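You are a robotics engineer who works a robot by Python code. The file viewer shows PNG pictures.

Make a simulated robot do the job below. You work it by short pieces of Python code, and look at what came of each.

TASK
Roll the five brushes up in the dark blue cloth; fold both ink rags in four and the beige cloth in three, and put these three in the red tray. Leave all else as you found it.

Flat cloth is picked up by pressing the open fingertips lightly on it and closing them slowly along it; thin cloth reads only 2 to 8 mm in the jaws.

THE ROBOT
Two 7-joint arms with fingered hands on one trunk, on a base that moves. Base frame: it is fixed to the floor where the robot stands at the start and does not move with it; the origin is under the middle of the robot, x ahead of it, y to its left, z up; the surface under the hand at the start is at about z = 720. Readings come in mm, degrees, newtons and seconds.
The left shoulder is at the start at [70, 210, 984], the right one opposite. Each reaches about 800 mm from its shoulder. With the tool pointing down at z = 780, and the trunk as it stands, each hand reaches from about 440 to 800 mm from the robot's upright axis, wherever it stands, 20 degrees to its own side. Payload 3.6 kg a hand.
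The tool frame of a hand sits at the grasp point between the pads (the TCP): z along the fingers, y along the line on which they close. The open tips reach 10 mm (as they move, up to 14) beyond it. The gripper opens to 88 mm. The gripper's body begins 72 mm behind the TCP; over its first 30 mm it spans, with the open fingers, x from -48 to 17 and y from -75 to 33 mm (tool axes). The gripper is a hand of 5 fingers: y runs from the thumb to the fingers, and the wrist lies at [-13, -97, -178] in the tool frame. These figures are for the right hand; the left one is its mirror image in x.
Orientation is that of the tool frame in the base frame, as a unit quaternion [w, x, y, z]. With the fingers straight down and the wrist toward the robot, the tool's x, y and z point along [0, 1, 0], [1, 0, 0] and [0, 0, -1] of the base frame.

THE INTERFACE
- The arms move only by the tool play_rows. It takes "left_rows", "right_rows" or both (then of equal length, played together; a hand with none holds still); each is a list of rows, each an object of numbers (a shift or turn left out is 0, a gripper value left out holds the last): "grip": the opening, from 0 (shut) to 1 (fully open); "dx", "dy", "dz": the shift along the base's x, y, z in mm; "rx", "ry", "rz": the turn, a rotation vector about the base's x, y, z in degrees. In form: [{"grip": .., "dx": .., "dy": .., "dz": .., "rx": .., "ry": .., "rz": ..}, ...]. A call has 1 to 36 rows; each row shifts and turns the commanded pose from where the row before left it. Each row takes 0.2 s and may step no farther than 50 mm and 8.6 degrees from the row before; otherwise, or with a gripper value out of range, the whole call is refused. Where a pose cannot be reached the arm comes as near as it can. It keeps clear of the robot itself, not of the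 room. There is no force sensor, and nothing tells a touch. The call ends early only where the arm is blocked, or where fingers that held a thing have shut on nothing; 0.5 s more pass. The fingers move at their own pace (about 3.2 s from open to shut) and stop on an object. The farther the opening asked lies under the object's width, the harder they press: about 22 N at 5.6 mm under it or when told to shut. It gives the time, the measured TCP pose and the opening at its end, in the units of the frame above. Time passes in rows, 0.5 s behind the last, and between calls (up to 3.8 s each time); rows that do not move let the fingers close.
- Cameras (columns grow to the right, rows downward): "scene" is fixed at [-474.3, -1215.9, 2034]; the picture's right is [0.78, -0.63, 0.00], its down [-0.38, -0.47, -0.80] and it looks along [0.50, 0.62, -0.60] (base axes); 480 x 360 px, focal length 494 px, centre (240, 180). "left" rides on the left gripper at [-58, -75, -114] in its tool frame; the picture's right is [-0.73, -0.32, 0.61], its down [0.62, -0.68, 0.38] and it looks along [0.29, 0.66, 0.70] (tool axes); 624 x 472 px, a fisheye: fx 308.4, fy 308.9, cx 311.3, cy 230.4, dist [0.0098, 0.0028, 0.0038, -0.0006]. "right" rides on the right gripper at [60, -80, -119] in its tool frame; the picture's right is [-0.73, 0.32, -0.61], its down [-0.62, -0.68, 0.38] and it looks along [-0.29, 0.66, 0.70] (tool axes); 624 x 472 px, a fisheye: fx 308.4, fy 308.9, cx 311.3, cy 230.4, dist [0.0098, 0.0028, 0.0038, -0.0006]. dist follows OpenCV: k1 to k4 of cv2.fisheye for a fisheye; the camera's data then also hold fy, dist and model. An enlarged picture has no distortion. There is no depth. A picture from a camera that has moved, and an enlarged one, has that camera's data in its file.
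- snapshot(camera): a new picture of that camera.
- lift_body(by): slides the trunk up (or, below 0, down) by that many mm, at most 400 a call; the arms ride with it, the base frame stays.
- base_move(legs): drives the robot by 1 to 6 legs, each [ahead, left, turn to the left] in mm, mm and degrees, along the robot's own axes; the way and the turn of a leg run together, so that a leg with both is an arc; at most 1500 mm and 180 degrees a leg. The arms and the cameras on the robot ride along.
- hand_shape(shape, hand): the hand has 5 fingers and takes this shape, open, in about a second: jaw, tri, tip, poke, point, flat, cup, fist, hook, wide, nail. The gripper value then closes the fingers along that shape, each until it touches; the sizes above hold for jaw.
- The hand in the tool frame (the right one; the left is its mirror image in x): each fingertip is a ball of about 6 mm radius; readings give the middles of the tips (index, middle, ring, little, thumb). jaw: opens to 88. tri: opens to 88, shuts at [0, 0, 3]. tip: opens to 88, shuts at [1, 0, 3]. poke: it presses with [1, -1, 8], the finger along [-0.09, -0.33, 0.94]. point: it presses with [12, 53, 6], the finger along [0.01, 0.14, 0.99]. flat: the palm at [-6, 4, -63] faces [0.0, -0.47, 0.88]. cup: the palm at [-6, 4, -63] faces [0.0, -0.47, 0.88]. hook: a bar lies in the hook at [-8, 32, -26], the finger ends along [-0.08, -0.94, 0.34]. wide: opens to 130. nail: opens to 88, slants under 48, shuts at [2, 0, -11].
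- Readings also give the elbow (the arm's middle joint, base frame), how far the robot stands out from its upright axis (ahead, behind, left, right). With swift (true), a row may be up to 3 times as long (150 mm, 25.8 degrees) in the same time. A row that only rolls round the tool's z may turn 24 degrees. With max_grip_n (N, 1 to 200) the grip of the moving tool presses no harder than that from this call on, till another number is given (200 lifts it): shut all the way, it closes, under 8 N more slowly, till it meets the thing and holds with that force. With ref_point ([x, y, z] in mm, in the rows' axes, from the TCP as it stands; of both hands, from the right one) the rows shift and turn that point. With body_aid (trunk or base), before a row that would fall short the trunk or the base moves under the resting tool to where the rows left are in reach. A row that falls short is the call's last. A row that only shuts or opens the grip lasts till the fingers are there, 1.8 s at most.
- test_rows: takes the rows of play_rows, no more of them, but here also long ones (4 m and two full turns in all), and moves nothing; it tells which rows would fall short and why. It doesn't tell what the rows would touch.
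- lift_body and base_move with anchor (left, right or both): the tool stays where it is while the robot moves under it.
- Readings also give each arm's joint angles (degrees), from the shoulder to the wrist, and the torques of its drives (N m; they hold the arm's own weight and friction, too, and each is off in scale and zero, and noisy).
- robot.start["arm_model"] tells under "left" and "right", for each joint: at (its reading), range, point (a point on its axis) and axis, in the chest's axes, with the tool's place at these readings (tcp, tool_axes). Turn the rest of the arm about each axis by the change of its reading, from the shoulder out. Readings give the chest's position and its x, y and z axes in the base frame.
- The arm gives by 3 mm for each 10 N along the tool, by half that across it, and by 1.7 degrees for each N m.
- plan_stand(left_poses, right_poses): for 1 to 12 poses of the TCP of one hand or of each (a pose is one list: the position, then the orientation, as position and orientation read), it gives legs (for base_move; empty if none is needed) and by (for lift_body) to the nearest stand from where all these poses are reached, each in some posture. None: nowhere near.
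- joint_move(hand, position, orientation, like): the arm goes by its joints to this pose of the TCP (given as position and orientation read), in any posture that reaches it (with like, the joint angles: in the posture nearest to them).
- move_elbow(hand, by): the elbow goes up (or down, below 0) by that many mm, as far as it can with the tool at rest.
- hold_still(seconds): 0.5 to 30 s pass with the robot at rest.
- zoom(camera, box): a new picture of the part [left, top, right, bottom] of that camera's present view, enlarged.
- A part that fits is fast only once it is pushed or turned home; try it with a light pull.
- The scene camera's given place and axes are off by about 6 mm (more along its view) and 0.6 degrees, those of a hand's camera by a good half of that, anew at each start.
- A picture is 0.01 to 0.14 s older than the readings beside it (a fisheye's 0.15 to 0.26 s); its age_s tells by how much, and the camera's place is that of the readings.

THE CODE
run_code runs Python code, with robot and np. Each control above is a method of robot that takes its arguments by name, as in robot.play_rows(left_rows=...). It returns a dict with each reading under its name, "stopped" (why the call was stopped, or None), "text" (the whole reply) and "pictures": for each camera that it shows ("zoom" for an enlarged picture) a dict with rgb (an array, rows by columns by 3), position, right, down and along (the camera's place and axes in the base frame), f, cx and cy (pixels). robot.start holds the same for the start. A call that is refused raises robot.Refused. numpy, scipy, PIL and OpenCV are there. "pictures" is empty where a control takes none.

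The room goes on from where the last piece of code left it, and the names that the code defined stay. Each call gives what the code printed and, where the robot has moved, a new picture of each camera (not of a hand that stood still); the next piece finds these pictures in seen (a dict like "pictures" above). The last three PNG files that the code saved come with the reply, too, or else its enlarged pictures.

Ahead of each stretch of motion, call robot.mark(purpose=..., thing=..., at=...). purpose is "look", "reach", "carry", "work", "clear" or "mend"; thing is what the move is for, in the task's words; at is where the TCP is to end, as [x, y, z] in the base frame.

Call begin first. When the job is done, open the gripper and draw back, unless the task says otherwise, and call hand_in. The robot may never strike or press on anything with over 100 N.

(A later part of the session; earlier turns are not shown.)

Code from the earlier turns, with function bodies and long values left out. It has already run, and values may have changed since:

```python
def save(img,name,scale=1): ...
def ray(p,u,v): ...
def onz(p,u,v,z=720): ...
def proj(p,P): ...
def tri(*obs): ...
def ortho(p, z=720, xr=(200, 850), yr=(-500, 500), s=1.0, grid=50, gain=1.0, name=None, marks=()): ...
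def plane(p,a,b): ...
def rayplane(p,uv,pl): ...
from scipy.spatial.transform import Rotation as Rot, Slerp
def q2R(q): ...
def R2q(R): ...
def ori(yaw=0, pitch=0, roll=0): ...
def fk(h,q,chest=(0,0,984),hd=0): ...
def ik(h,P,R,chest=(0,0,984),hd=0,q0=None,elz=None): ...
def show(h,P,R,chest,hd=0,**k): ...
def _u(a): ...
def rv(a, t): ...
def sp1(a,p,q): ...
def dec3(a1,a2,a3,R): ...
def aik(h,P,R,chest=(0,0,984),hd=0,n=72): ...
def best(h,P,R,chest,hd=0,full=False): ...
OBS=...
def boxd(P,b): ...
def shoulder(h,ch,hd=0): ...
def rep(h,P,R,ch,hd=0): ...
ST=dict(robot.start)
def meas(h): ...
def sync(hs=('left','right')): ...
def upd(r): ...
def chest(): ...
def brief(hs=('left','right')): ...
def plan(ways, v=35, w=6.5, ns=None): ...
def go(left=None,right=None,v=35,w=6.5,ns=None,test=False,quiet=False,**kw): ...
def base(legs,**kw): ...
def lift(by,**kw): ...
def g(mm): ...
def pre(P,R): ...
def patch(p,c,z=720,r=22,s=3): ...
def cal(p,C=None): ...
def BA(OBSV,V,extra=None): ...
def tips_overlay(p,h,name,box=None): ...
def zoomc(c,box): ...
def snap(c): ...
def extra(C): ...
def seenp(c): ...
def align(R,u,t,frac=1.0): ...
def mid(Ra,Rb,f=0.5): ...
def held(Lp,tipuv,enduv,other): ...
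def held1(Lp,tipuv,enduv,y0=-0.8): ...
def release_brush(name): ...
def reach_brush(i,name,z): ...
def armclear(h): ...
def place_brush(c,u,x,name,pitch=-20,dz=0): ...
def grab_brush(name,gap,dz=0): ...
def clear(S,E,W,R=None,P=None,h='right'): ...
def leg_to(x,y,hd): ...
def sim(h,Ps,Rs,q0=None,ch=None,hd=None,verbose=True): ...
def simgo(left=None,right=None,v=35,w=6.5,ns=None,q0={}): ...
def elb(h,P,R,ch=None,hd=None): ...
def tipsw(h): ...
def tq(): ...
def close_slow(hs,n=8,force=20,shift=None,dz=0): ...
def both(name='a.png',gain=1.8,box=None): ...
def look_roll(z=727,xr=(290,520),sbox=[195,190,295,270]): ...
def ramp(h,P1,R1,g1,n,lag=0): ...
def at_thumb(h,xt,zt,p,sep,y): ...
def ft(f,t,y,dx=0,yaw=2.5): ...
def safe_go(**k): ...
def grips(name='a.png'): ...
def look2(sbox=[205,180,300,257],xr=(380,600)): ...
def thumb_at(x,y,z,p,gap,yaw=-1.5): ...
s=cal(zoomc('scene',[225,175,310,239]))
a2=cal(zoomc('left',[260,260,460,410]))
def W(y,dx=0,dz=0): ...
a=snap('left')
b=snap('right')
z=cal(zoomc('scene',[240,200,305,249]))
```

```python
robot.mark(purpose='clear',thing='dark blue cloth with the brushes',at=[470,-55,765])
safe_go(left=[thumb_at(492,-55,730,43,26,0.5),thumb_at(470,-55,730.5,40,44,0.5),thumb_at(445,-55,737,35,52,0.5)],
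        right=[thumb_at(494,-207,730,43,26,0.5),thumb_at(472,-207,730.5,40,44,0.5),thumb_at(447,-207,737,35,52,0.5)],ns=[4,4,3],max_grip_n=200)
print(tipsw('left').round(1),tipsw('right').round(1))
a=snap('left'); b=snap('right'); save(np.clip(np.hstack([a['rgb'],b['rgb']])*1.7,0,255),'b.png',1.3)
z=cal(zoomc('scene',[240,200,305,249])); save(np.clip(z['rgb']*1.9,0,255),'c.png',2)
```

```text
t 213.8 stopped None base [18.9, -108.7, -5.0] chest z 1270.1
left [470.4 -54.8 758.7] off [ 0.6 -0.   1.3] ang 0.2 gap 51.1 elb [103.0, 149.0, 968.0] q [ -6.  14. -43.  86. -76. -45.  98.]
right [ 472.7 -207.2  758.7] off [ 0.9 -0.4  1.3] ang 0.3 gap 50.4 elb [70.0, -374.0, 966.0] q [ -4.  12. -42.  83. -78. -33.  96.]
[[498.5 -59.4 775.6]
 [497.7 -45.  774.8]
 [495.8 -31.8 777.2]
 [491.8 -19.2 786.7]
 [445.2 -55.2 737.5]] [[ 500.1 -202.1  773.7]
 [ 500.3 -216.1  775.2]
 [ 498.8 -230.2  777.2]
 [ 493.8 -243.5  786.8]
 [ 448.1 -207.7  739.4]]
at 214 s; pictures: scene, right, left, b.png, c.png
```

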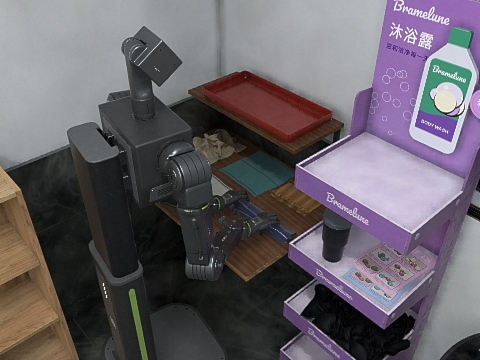

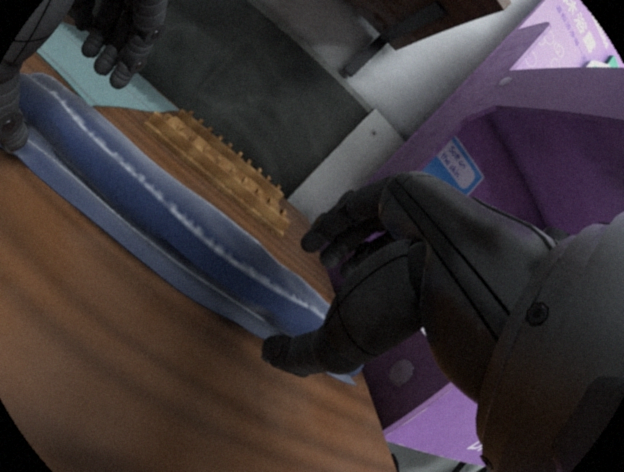

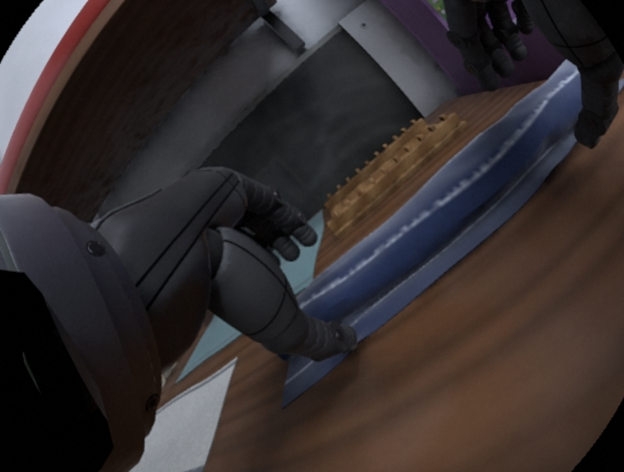

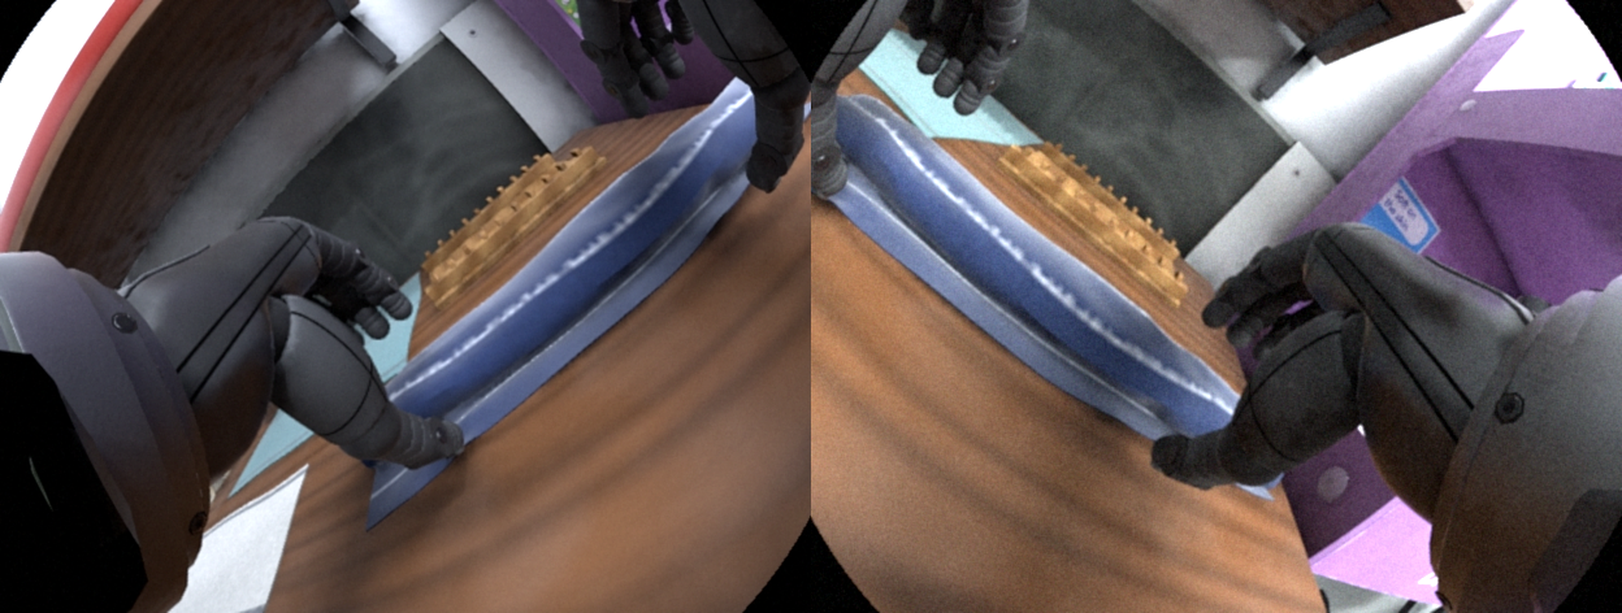

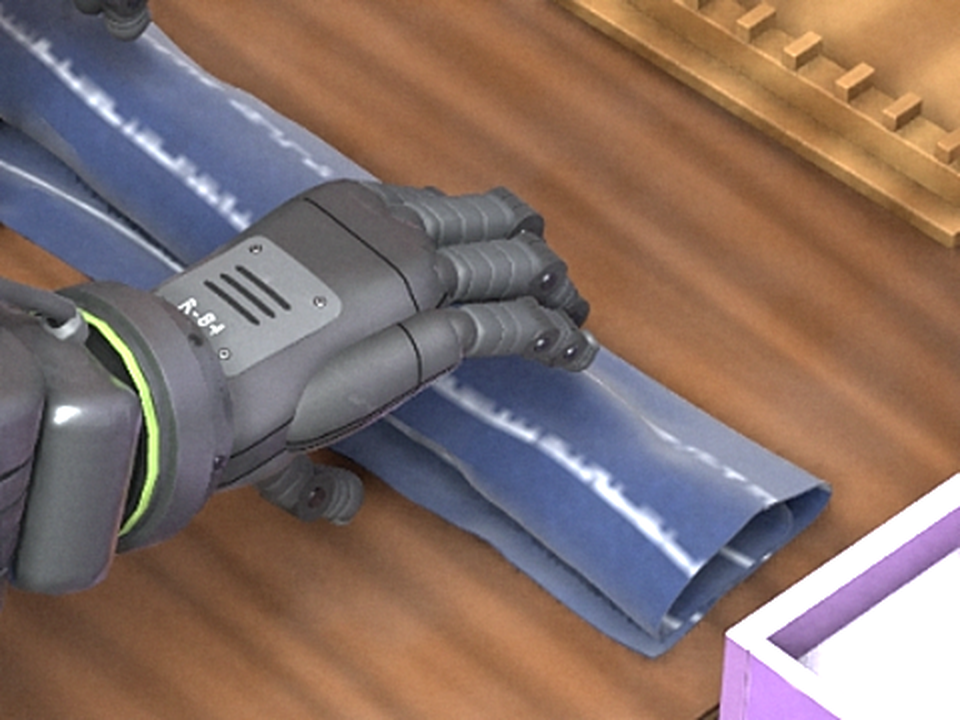

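```python
z=cal(zoomc('scene',[245,190,305,249])); 
z2=cal(zoomc('scene',[230,185,310,245])); ortho(z2,z=724,xr=(430,600),yr=(-320,40),s=3,gain=1.9,grid=20,name='a.png')
z=cal(zoomc('scene',[278,226,302,248])); save(np.clip(z['rgb']*2.2,0,255),'c.png',2)
a=cal(snap('left'));b=cal(snap('right'))
save(np.vstack([ortho(a,z=722,xr=(430,600),yr=(-320,40),s=2.6,gain=1.8,grid=20),ortho(b,z=722,xr=(430,600),yr=(-320,40),s=2.6,gain=1.8,grid=20)]),'b.png')
```

```text
at 214 s; pictures: a.png, c.png, b.png
```

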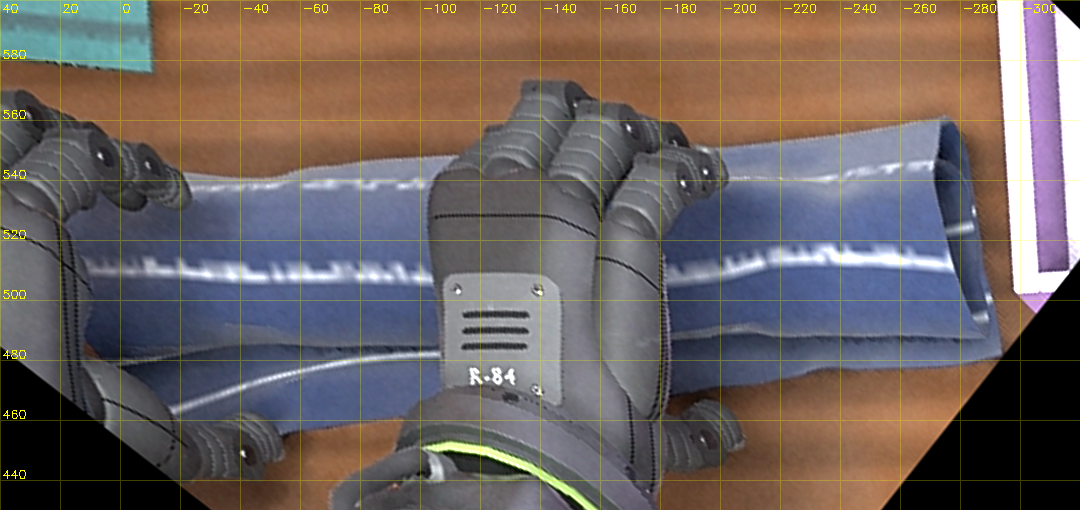

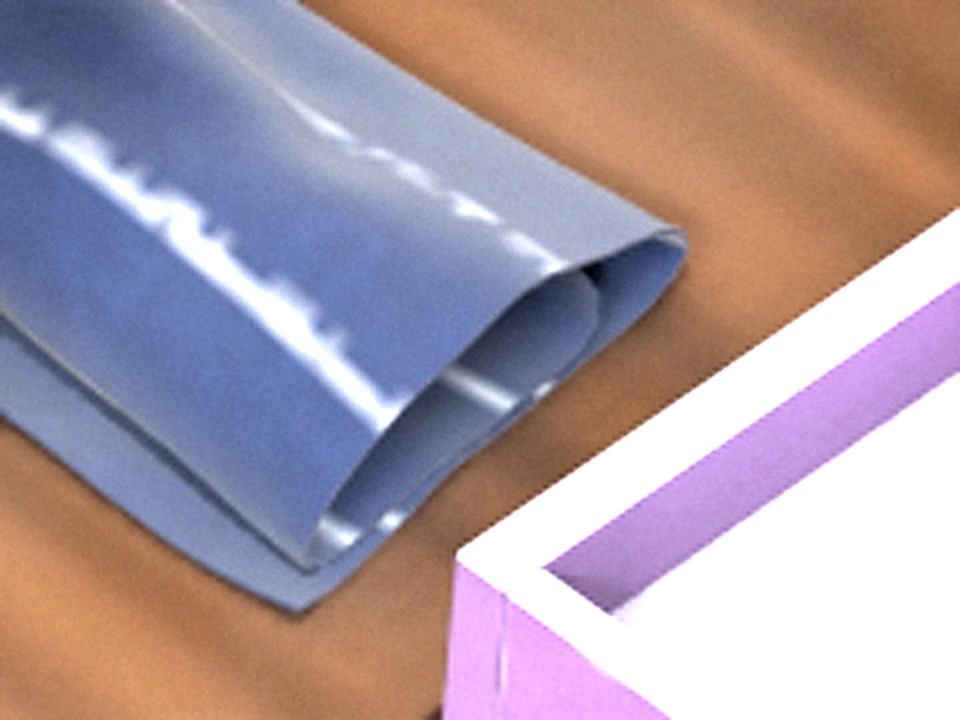

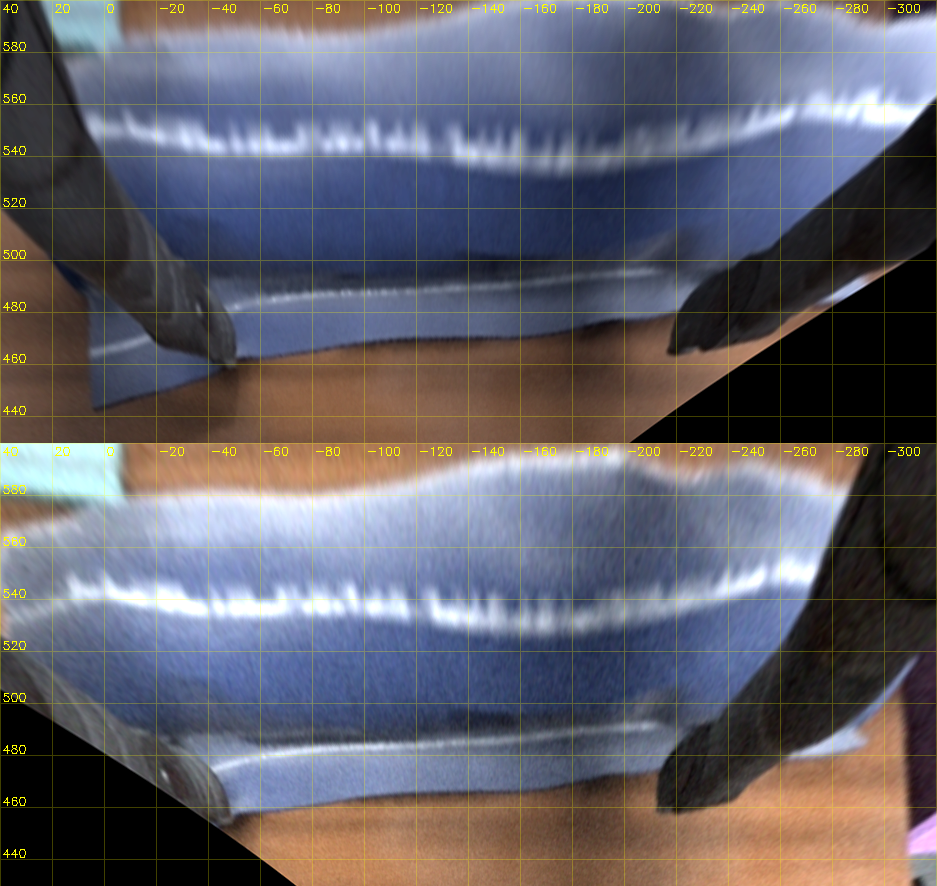

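```python
R0=ori(0.5,-2)
robot.mark(purpose='work',thing='dark blue cloth with the brushes',at=[495,-55,740])
go(left=[([492,-58,762],ori(0.5,8),g(51)),([494,-58,740],R0,g(51))],
   right=[([497,-210,762],ori(0.5,8),g(51)),([499,-210,740],R0,g(51))],ns=[5,4])
print(tipsw('left').round(1),tipsw('right').round(1))
a=snap('left'); b=snap('right'); save(np.clip(np.hstack([a['rgb'],b['rgb']])*1.7,0,255),'b.png',1.3)
z=cal(zoomc('scene',[240,200,305,249])); save(np.clip(z['rgb']*1.9,0,255),'c.png',2)
```

```text
t 216.3 stopped None base [18.9, -108.7, -5.0] chest z 1269.7
left [494.5 -57.6 742.9] off [0.5 0.4 2.9] ang 0.3 gap 50.8 elb [179.0, 136.1, 973.0] q [  8.  13. -38.  87. -11. -61.  49.]
right [ 499.3 -210.2  742.6] off [ 0.3 -0.2  2.6] ang 0.2 gap 50.1 elb [170.0, -384.0, 983.0] q [ 16.  13. -46.  81.  -4. -56.  44.]
[[527.2 -62.2 739.6]
 [526.  -47.8 739.3]
 [525.9 -34.6 742.3]
 [526.9 -21.7 751.7]
 [462.5 -59.  740.7]] [[ 531.  -203.7  739.1]
 [ 531.3 -219.1  739.2]
 [ 531.4 -233.1  741.8]
 [ 532.5 -245.6  751.8]
 [ 468.1 -210.8  742. ]]
at 217 s; pictures: scene, right, left, b.png, c.png
```

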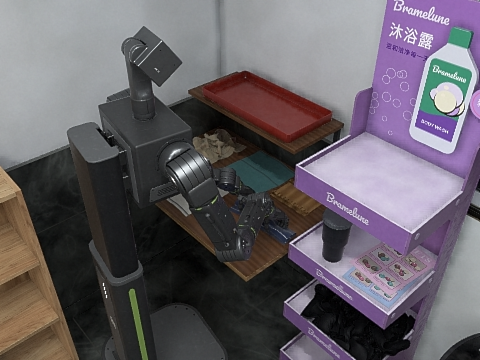

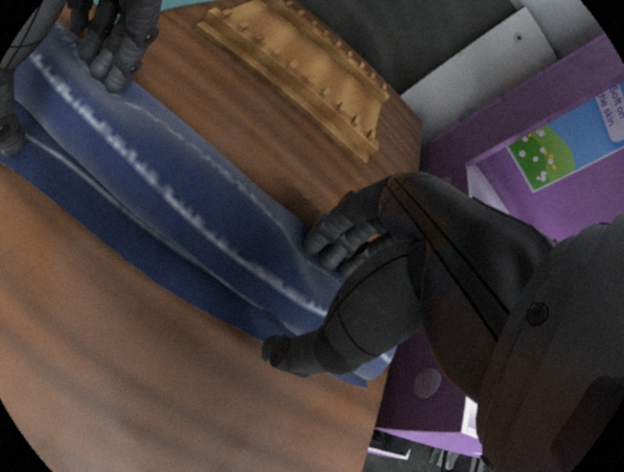

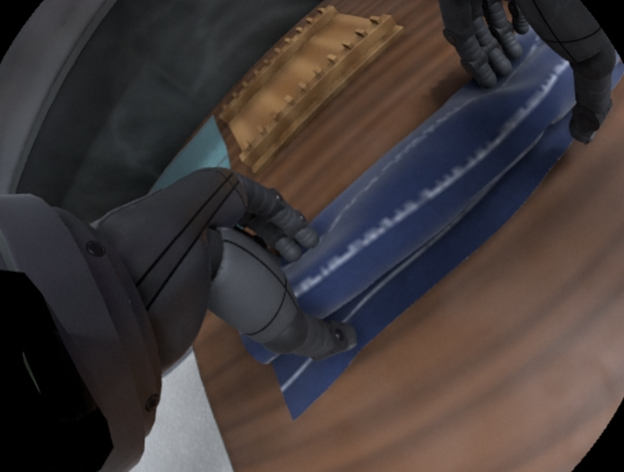

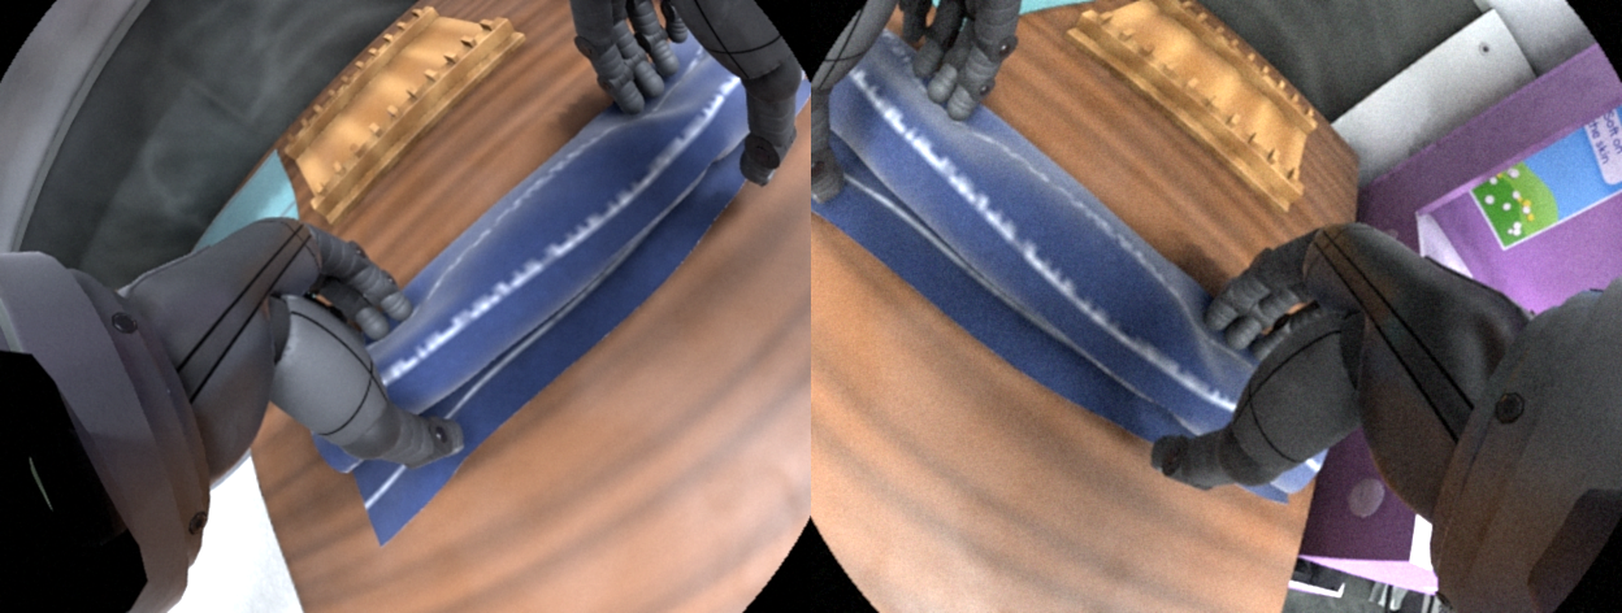

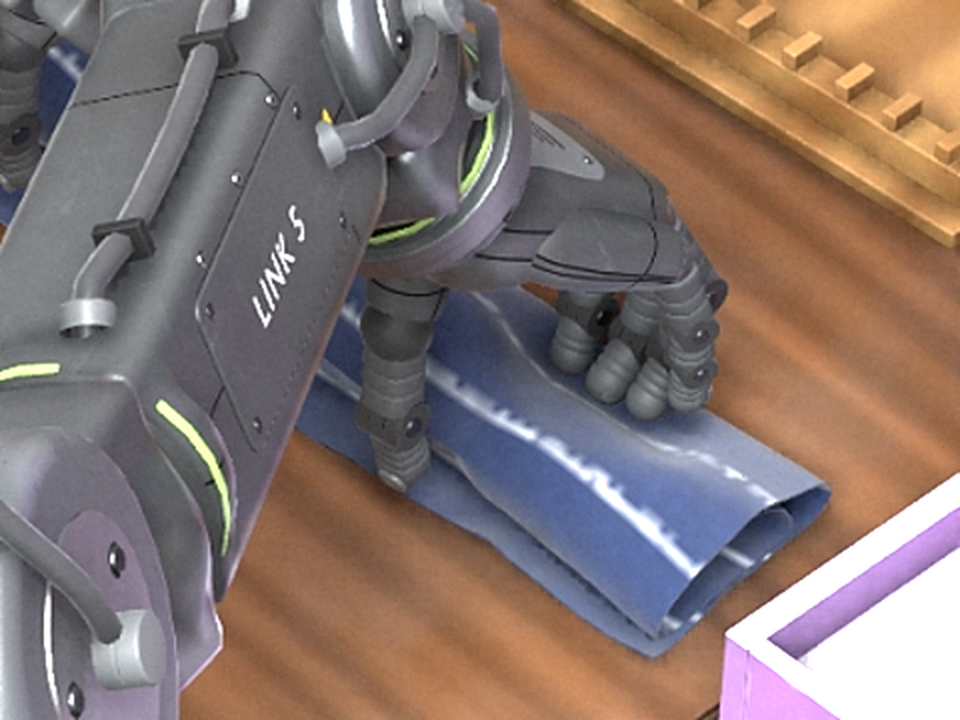

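```python
robot.mark(purpose='work',thing='dark blue cloth with the brushes',at=[455,-58,740])
go(left=[([486,-58,738.5],R0,None),([452,-58,740],R0,None)],
   right=[([491,-210,738.5],R0,None),([459,-210,740],R0,None)],ns=[2,5])
print(tipsw('left').round(1),tipsw('right').round(1))
a=snap('left'); b=snap('right'); save(np.clip(np.hstack([a['rgb'],b['rgb']])*1.7,0,255),'b.png',1.3)
z=cal(zoomc('scene',[240,205,305,254])); save(np.clip(z['rgb']*1.9,0,255),'c.png',2)
```

```text
t 219.5 stopped None base [18.9, -108.7, -5.0] chest z 1269.9
left [453.  -58.  741.8] off [1.  0.  1.8] ang 0.2 gap 50.4 elb [148.0, 149.0, 970.0] q [  2.  15. -39.  94. -14. -63.  52.]
right [ 459.7 -210.3  741. ] off [ 0.7 -0.3  1. ] ang 0.2 gap 49.5 elb [137.0, -395.0, 977.0] q [ 10.  15. -46.  89.  -7. -58.  46.]
[[484.1 -63.1 737.1]
 [483.3 -47.6 737.8]
 [484.4 -35.  741.1]
 [485.4 -22.1 750.5]
 [421.  -59.4 739.7]] [[ 490.8 -205.3  736.5]
 [ 490.8 -219.4  736.7]
 [ 491.7 -233.2  740. ]
 [ 492.9 -245.7  750. ]
 [ 428.5 -210.9  740.5]]
at 219 s; pictures: scene, right, left, b.png, c.png
```

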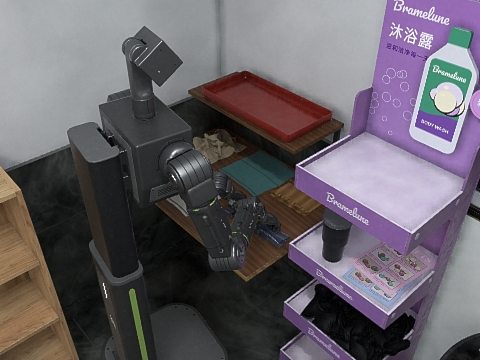

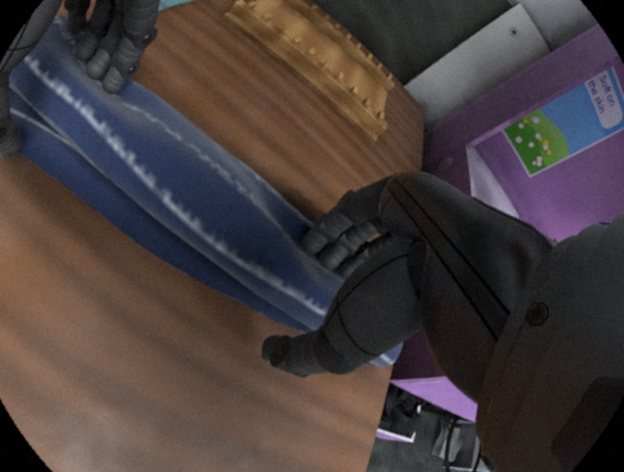

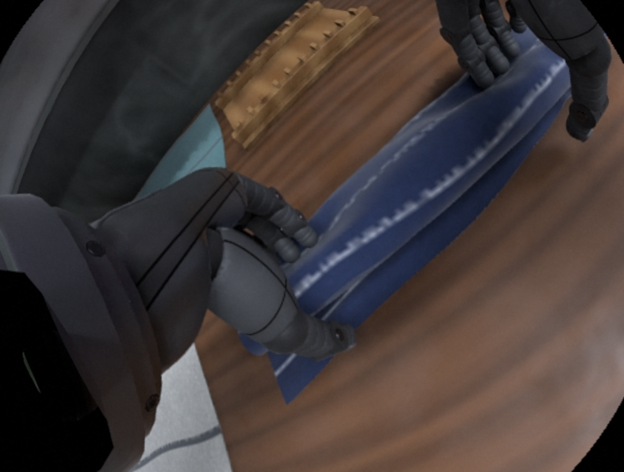

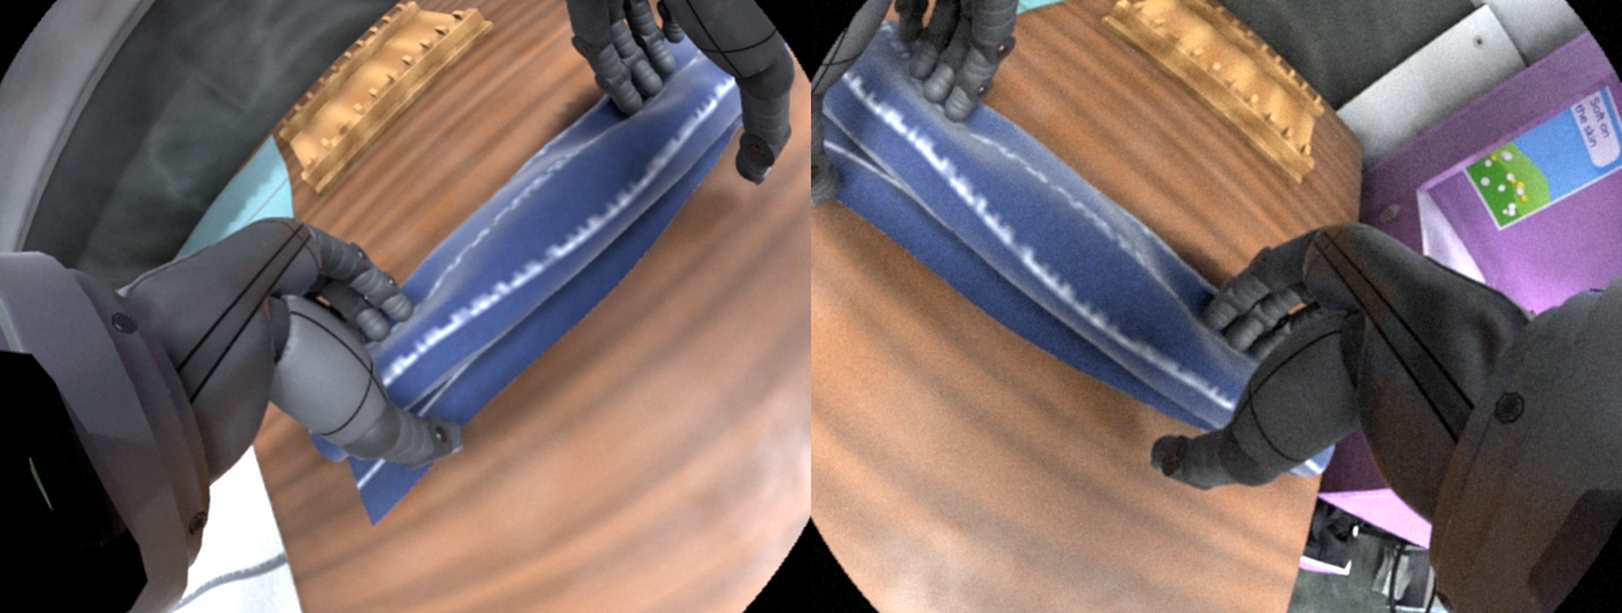

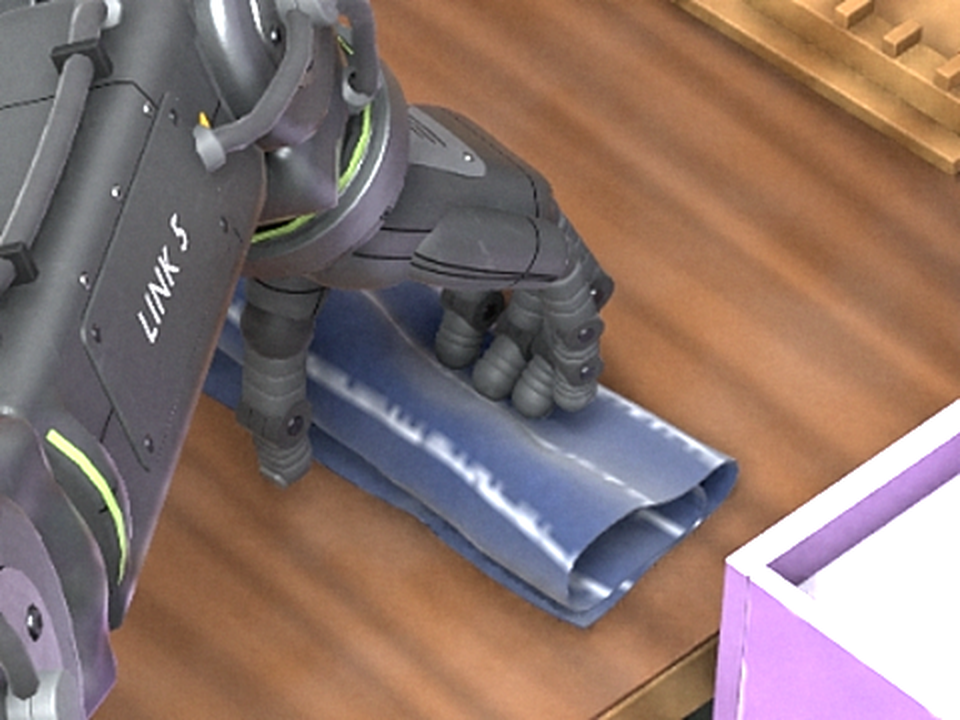

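```python
print(OBS)
print({k:v for k,v in ST.items() if 'stands' in k or 'out' in k})
for h in ('left','right'): print([ (j['range']) for j in robot.start['arm_model'][h]['joints']] if 'joints' in robot.start['arm_model'][h] else robot.start['arm_model'][h])
s=cal(snap('scene')); save(np.clip(s['rgb']*1.5,0,255),'a.png',2.5)
ortho(s,z=0,xr=(-900,1100),yr=(-700,1600),s=0.45,grid=200,gain=2.2,name='b.png')
```

```text
{'shelf': ([568, -210, 1041], [880, 445, 1103]), 'stand_top': ([460, -770, 1035], [800, -325, 1135]), 'stand_low': ([465, -770, 700], [800, -325, 782]), 'stand_back': ([720, -770, 0], [800, -318, 1700]), 'cup': ([520, -520, 720], [630, -395, 930]), 'table': ([278, -318, 698], [855, 545, 720]), 'wall': ([880, -2000, 0], [1000, 2000, 2500])}
{'stands out': [510.0, 270.0, 340.0, 350.0], "left joints allow a turn about the tool's z of": [210.0, -40.0], "right joints allow a turn about the tool's z of": [50.0, -140.0]}
{'at': [133.86, 50.8, -117.33, 110.2, 86.25, -67.76, 59.1], 'range': [[-66.0, 170.0], [-23.0, 147.0], [-147.0, 147.0], [2.0, 144.0], [-164.0, 164.0], [-81.0, 81.0], [-172.0, 172.0]], 'point': [[67.2, 142.2, 0.4], [67.2, 210.2, 0.4], [109.1, 281.5, 40.8], [230.4, 431.5, 139.4], [307.5, 373.0, 151.8], [427.7, 215.7, 149.3], [461.1, 215.7, 105.5]], 'axis': [[0.0, -1.0, -0.0001], [-0.6949, -0.0001, 0.7191], [-0.4545, -0.7749, -0.4393], [0.3615, 0.2903, -0.886], [-0.607, 0.7946, 0.0126], [-0.6825, -0.5132, -0.5203], [-0.6064, 0.0004, 0.7951]], 'slides': [False, False, False, False, False, False, False], 'tcp': [525.6, 203.0, -28.0], 'tool_axes': [[0.0006, 1.0, 0.0], [1.0, -0.0006, 0.0058], [0.0058, 0.0, -1.0]]}
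{'at': [121.95, 45.71, -108.98, 104.66, 80.3, -69.16, 61.36], 'range': [[-66.0, 170.0], [-23.0, 147.0], [-147.0, 147.0], [2.0, 144.0], [-164.0, 164.0], [-81.0, 81.0], [-172.0, 172.0]], 'point': [[67.2, -142.5, 0.3], [67.2, -210.4, 0.3], [121.7, -276.3, 34.5], [270.4, -410.8, 116.6], [345.9, -349.7, 126.6], [459.2, -187.3, 124.1], [492.5, -187.3, 80.4]], 'axis': [[0.0, -1.0, -0.0001], [0.5316, 0.0001, -0.847], [0.5914, -0.7159, 0.3711], [-0.3055, 0.227, 0.9247], [0.5722, 0.82, -0.0122], [0.6987, -0.4797, 0.5308], [0.6049, -0.0002, -0.7963]], 'slides': [False, False, False, False, False, False, False], 'tcp': [556.8, -174.7, -53.3], 'tool_axes': [[0.0004, 1.0, 0.0001], [1.0, -0.0004, 0.0039], [0.0039, 0.0001, -1.0]]}
at 219 s; pictures: a.png, b.png
```

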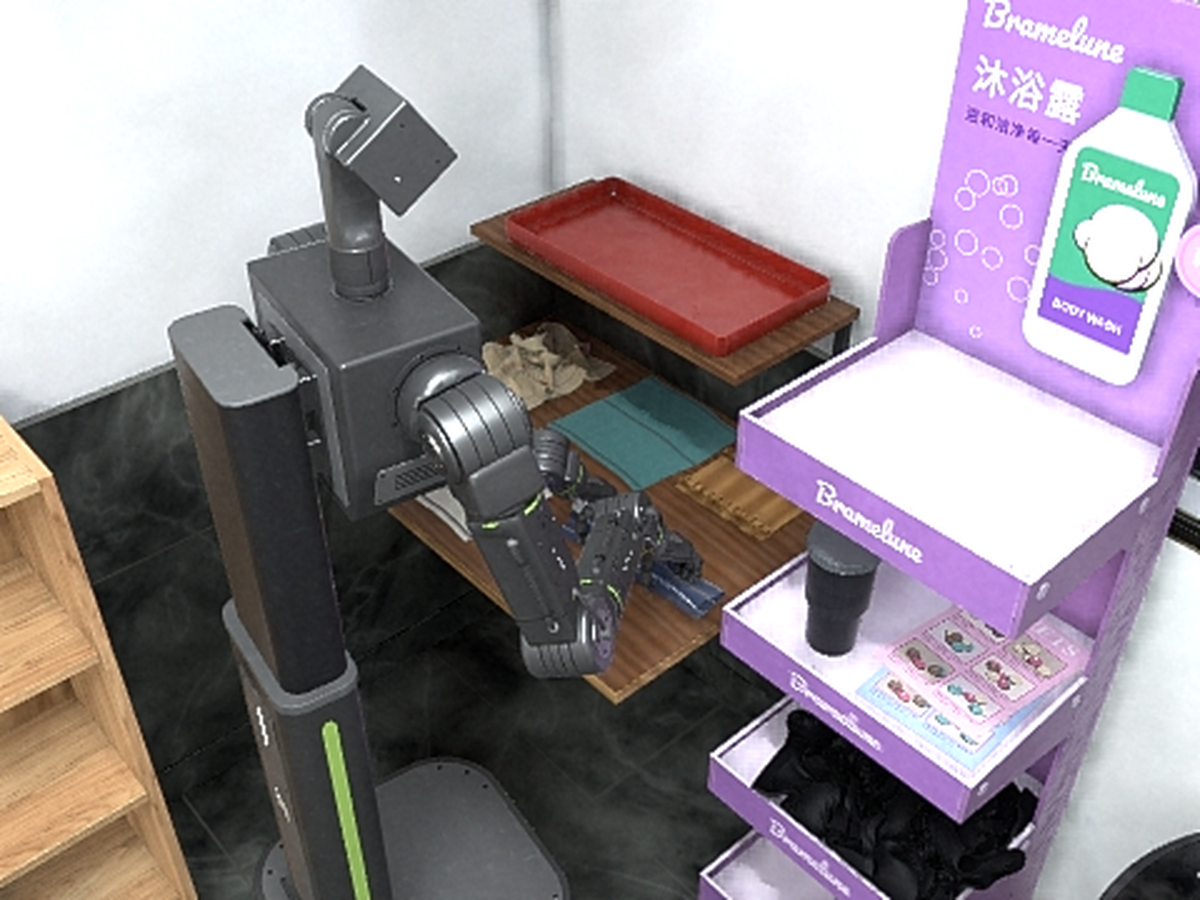

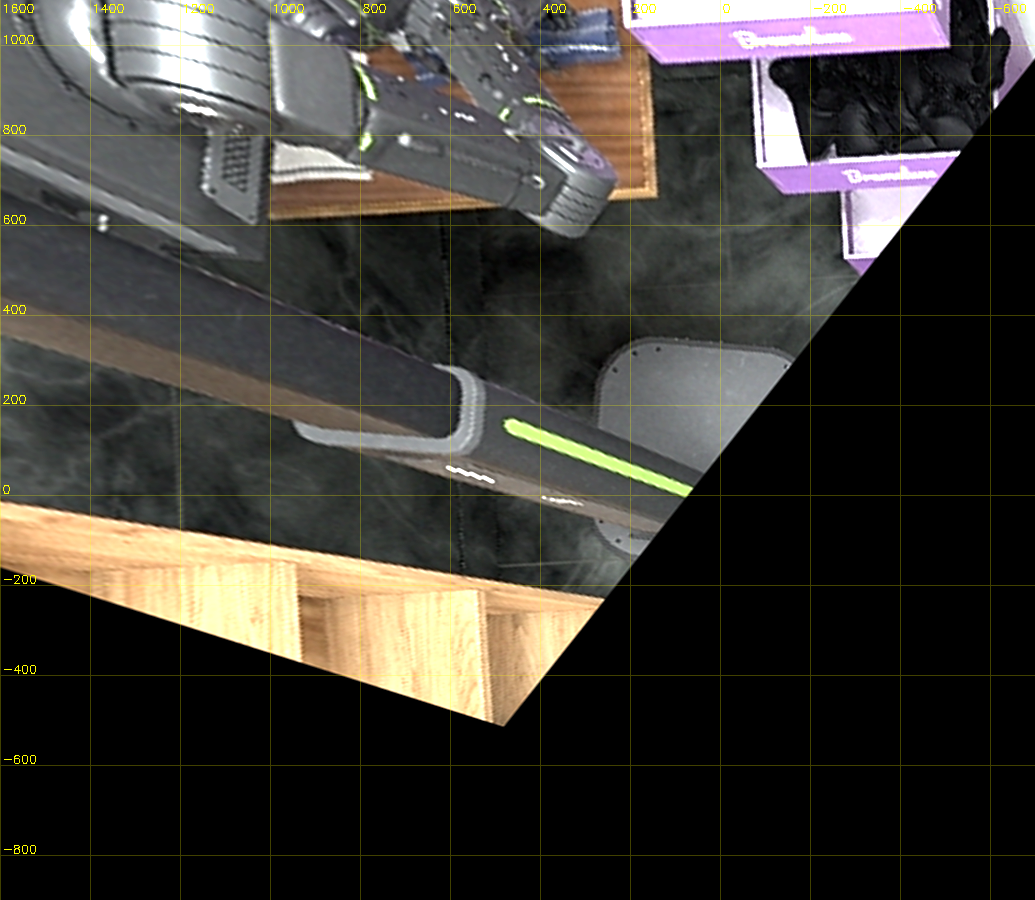

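```python
s=cal(snap('scene'))
for (u,v) in [(549/2.5,150/2.5),(549/2.5,20/2.5)]:
    o,d=ray(s,u,v); print('corner',(o+d*(880-o[0])/d[0]).round(0))
for zz in (880,900,920):
    print(zz,[onz(s,u/2.5,v/2.5,zz).round(0)[:2] for u,v in [(15,428),(170,365),(430,265),(480,246)]])
z=cal(zoomc('scene',[185,115,255,168])); save(np.clip(z['rgb']*1.8,0,255),'a.png',2.2)
ortho(z,z=724,xr=(500,880),yr=(240,620),s=2.4,gain=1.8,grid=50,name='b.png')
```

```text
corner [ 880.  630. 1026.]
corner [ 880.  622. 1282.]
880 [array([-211.,  572.]), array([ 52., 592.]), array([581., 614.]), array([699., 618.])]
900 [array([-215.,  541.]), array([ 43., 561.]), array([563., 583.]), array([679., 587.])]
920 [array([-220.,  510.]), array([ 34., 529.]), array([545., 551.]), array([658., 555.])]
at 219 s; pictures: a.png, b.png
```

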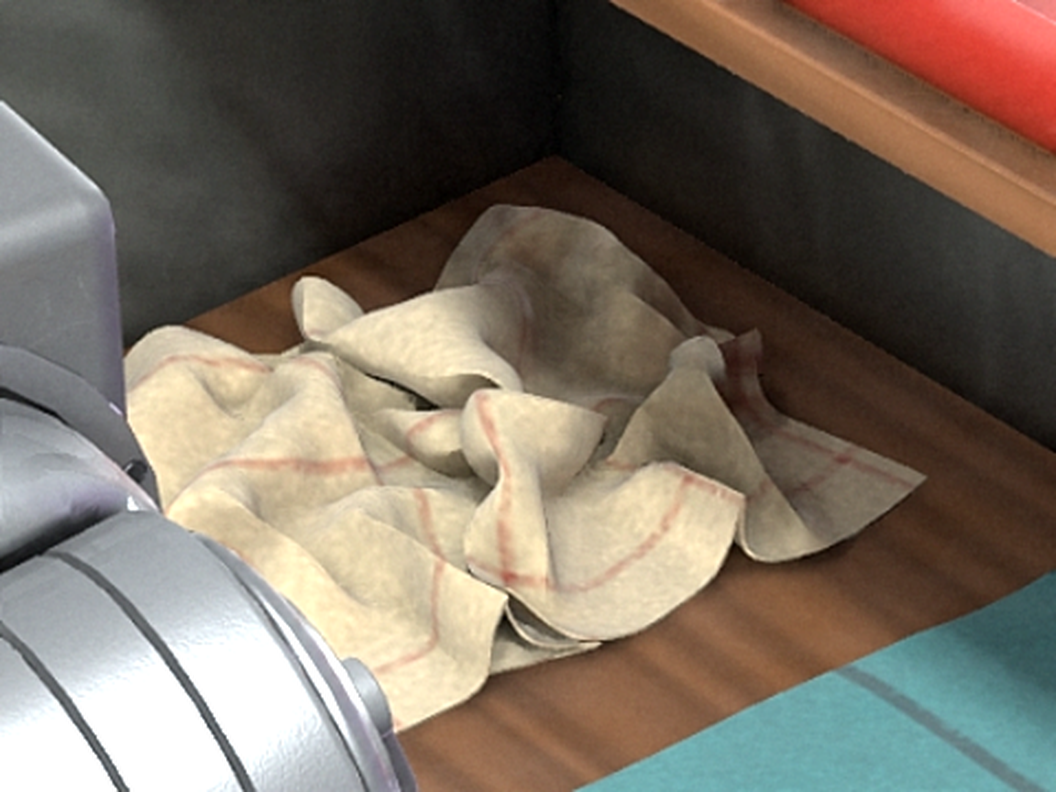

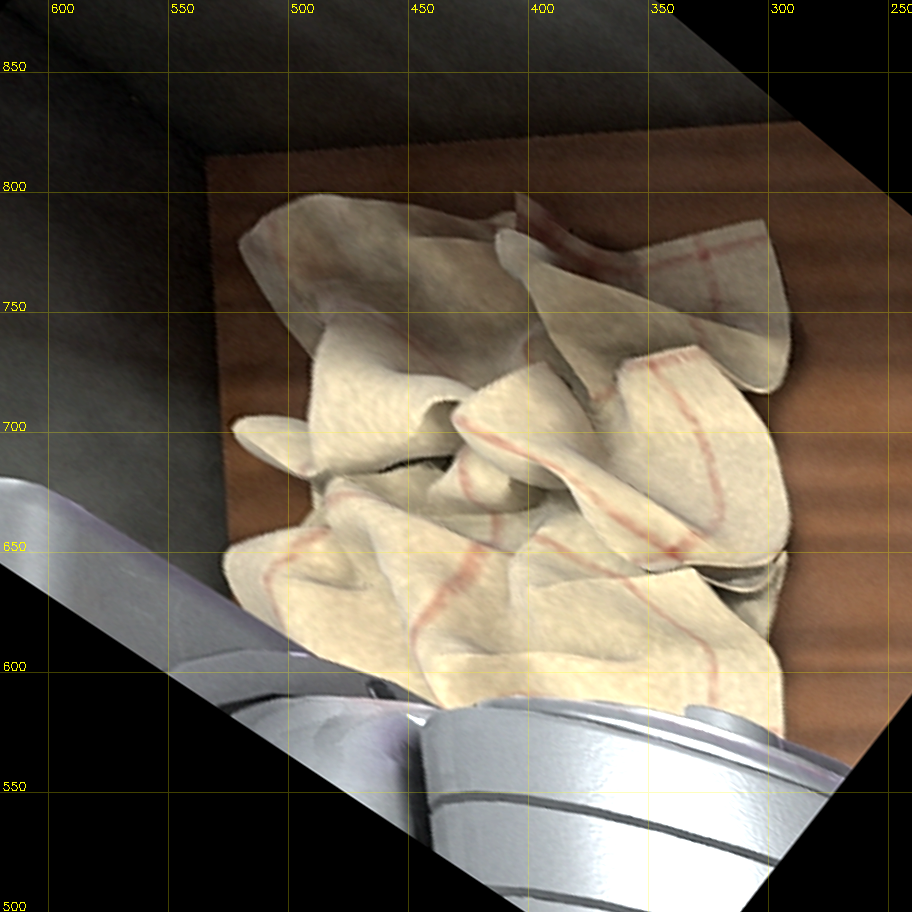

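```python
OBS['lwall']=([-600,505,0],[300,1000,2500]); OBS['lwall2']=([300,518,0],[900,1000,2500]); OBS['wall']=([835,-2000,0],[1000,2000,2500]); OBS['rack']=([-900,-200,0],[-250,600,1300])
OBS['table']=([272,-318,698],[855,545,720])
def scan(h,P,R,ch,hd=0,n=72,minc=10):
    Q,E,W,mg=aik(h,P,R,ch,hd,n=n)
    if len(Q)==0: return 'X'
    C=Rot.from_euler('z',hd,degrees=True).as_matrix(); El=(E-np.array(ch))@C; sg=1 if h=='left' else -1
    S=shoulder(h,ch,hd); o=[]
    for k in range(len(Q)):
        if not ((sg*El[k,1]>205) or El[k,0]>230): continue
        if mg[k]<0: continue
        c=clear(S,E[k],W,R,P,h)
        if c[0]>=minc: o.append((round(mg[k]),c[0],tuple(E[k].round(0).astype(int))))
    if not o: return 'x'
    b=max(o); return 'm%d c%d E%s'%(b[0],b[1],tuple(int(v) for v in b[2]))
for cz in (1100,1180,1270,1350):
    for x,p,zz in ((295,40,745),(295,20,740),(340,40,745),(400,45,745),(515,0,728)):
        print(cz,x,p,scan('left',[x,290,zz],ori(2,p),(40,130,cz)),'|',scan('right',[x,115,zz],ori(2,p),(40,130,cz)))
```

```text
1100 295 40 m5 c21 E(-135, 419, 931) | m20 c116 E(-29, -163, 838)
1100 295 20 X | m10 c123 E(-9, -148, 824)
1100 340 40 m10 c62 E(-123, 357, 900) | m21 c79 E(5, -158, 821)
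1100 400 45 m16 c36 E(-66, 392, 853) | m26 c37 E(40, -145, 807)
1100 515 0 x | m17 c90 E(413, -133, 1084)
1180 295 40 m14 c23 E(-108, 417, 977) | m30 c116 E(-55, -125, 924)
1180 295 20 m15 c11 E(-99, 429, 972) | m25 c123 E(-40, -127, 915)
1180 340 40 m22 c12 E(-75, 428, 950) | m34 c79 E(-20, -125, 905)
1180 400 45 m32 c17 E(-31, 423, 919) | m33 c37 E(32, -124, 885)
1180 515 0 m15 c91 E(131, 349, 873) | m19 c106 E(397, -134, 1081)
1270 295 40 m26 c18 E(-58, 422, 1026) | m29 c116 E(-28, -94, 995)
1270 295 20 m24 c19 E(-69, 421, 1033) | m34 c123 E(-17, -117, 992)
1270 340 40 m32 c18 E(-32, 422, 1009) | m30 c79 E(6, -99, 981)
1270 400 45 m40 c24 E(14, 416, 988) | m30 c37 E(58, -95, 967)
1270 515 0 m32 c55 E(145, 385, 968) | m26 c109 E(363, -115, 1097)
1350 295 40 m32 c64 E(-17, 376, 1072) | m15 c116 E(54, -80, 1047)
1350 295 20 m36 c14 E(-17, 426, 1083) | m32 c123 E(33, -106, 1053)
1350 340 40 m33 c60 E(10, 380, 1061) | m18 c79 E(81, -78, 1044)
1350 400 45 m31 c36 E(63, 368, 1047) | x
1350 515 0 m44 c14 E(214, 426, 1074) | m28 c109 E(299, -77, 1107)
at 219 s; pictures: none, as the robot has not moved
```

```python
robot.mark(purpose='work',thing='dark blue cloth with the brushes',at=[420,-58,750])
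go(left=[([440,-58,743.5],ori(0.5,0),None),([424,-58,747],ori(0.5,2),None),([425,-45,800],ori(-2,5),g(36))],
   right=[([447,-210,743.5],ori(0.5,0),None),([431,-210,747],ori(0.5,2),None),([432,-215,800],ori(-2,5),g(36))],ns=[2,2,4])
a=snap('left'); b=snap('right'); save(np.clip(np.hstack([a['rgb'],b['rgb']])*1.7,0,255),'b.png',1.3)
a=cal(a);b=cal(b)
save(np.vstack([ortho(a,z=724,xr=(380,560),yr=(-320,40),s=2.6,gain=1.8,grid=20),ortho(b,z=724,xr=(380,560),yr=(-320,40),s=2.6,gain=1.8,grid=20)]),'a.png')
z=cal(zoomc('scene',[235,205,300,254])); save(np.clip(z['rgb']*1.9,0,255),'c.png',2)
```

```text
t 221.6 stopped None base [18.9, -108.7, -5.0] chest z 1270.2
left [425.5 -44.5 801.3] off [0.5 0.5 1.3] ang 0.3 gap 36.1 elb [114.0, 186.0, 977.0] q [ -5.  21. -40. 112. -19. -66.  52.]
right [ 432.3 -215.4  800.4] off [ 0.3 -0.4  0.4] ang 0.2 gap 34.7 elb [98.0, -415.0, 976.0] q [  3.  20. -45. 107. -15. -65.  50.]
at 223 s; pictures: scene, right, left, b.png, a.png, c.png
```

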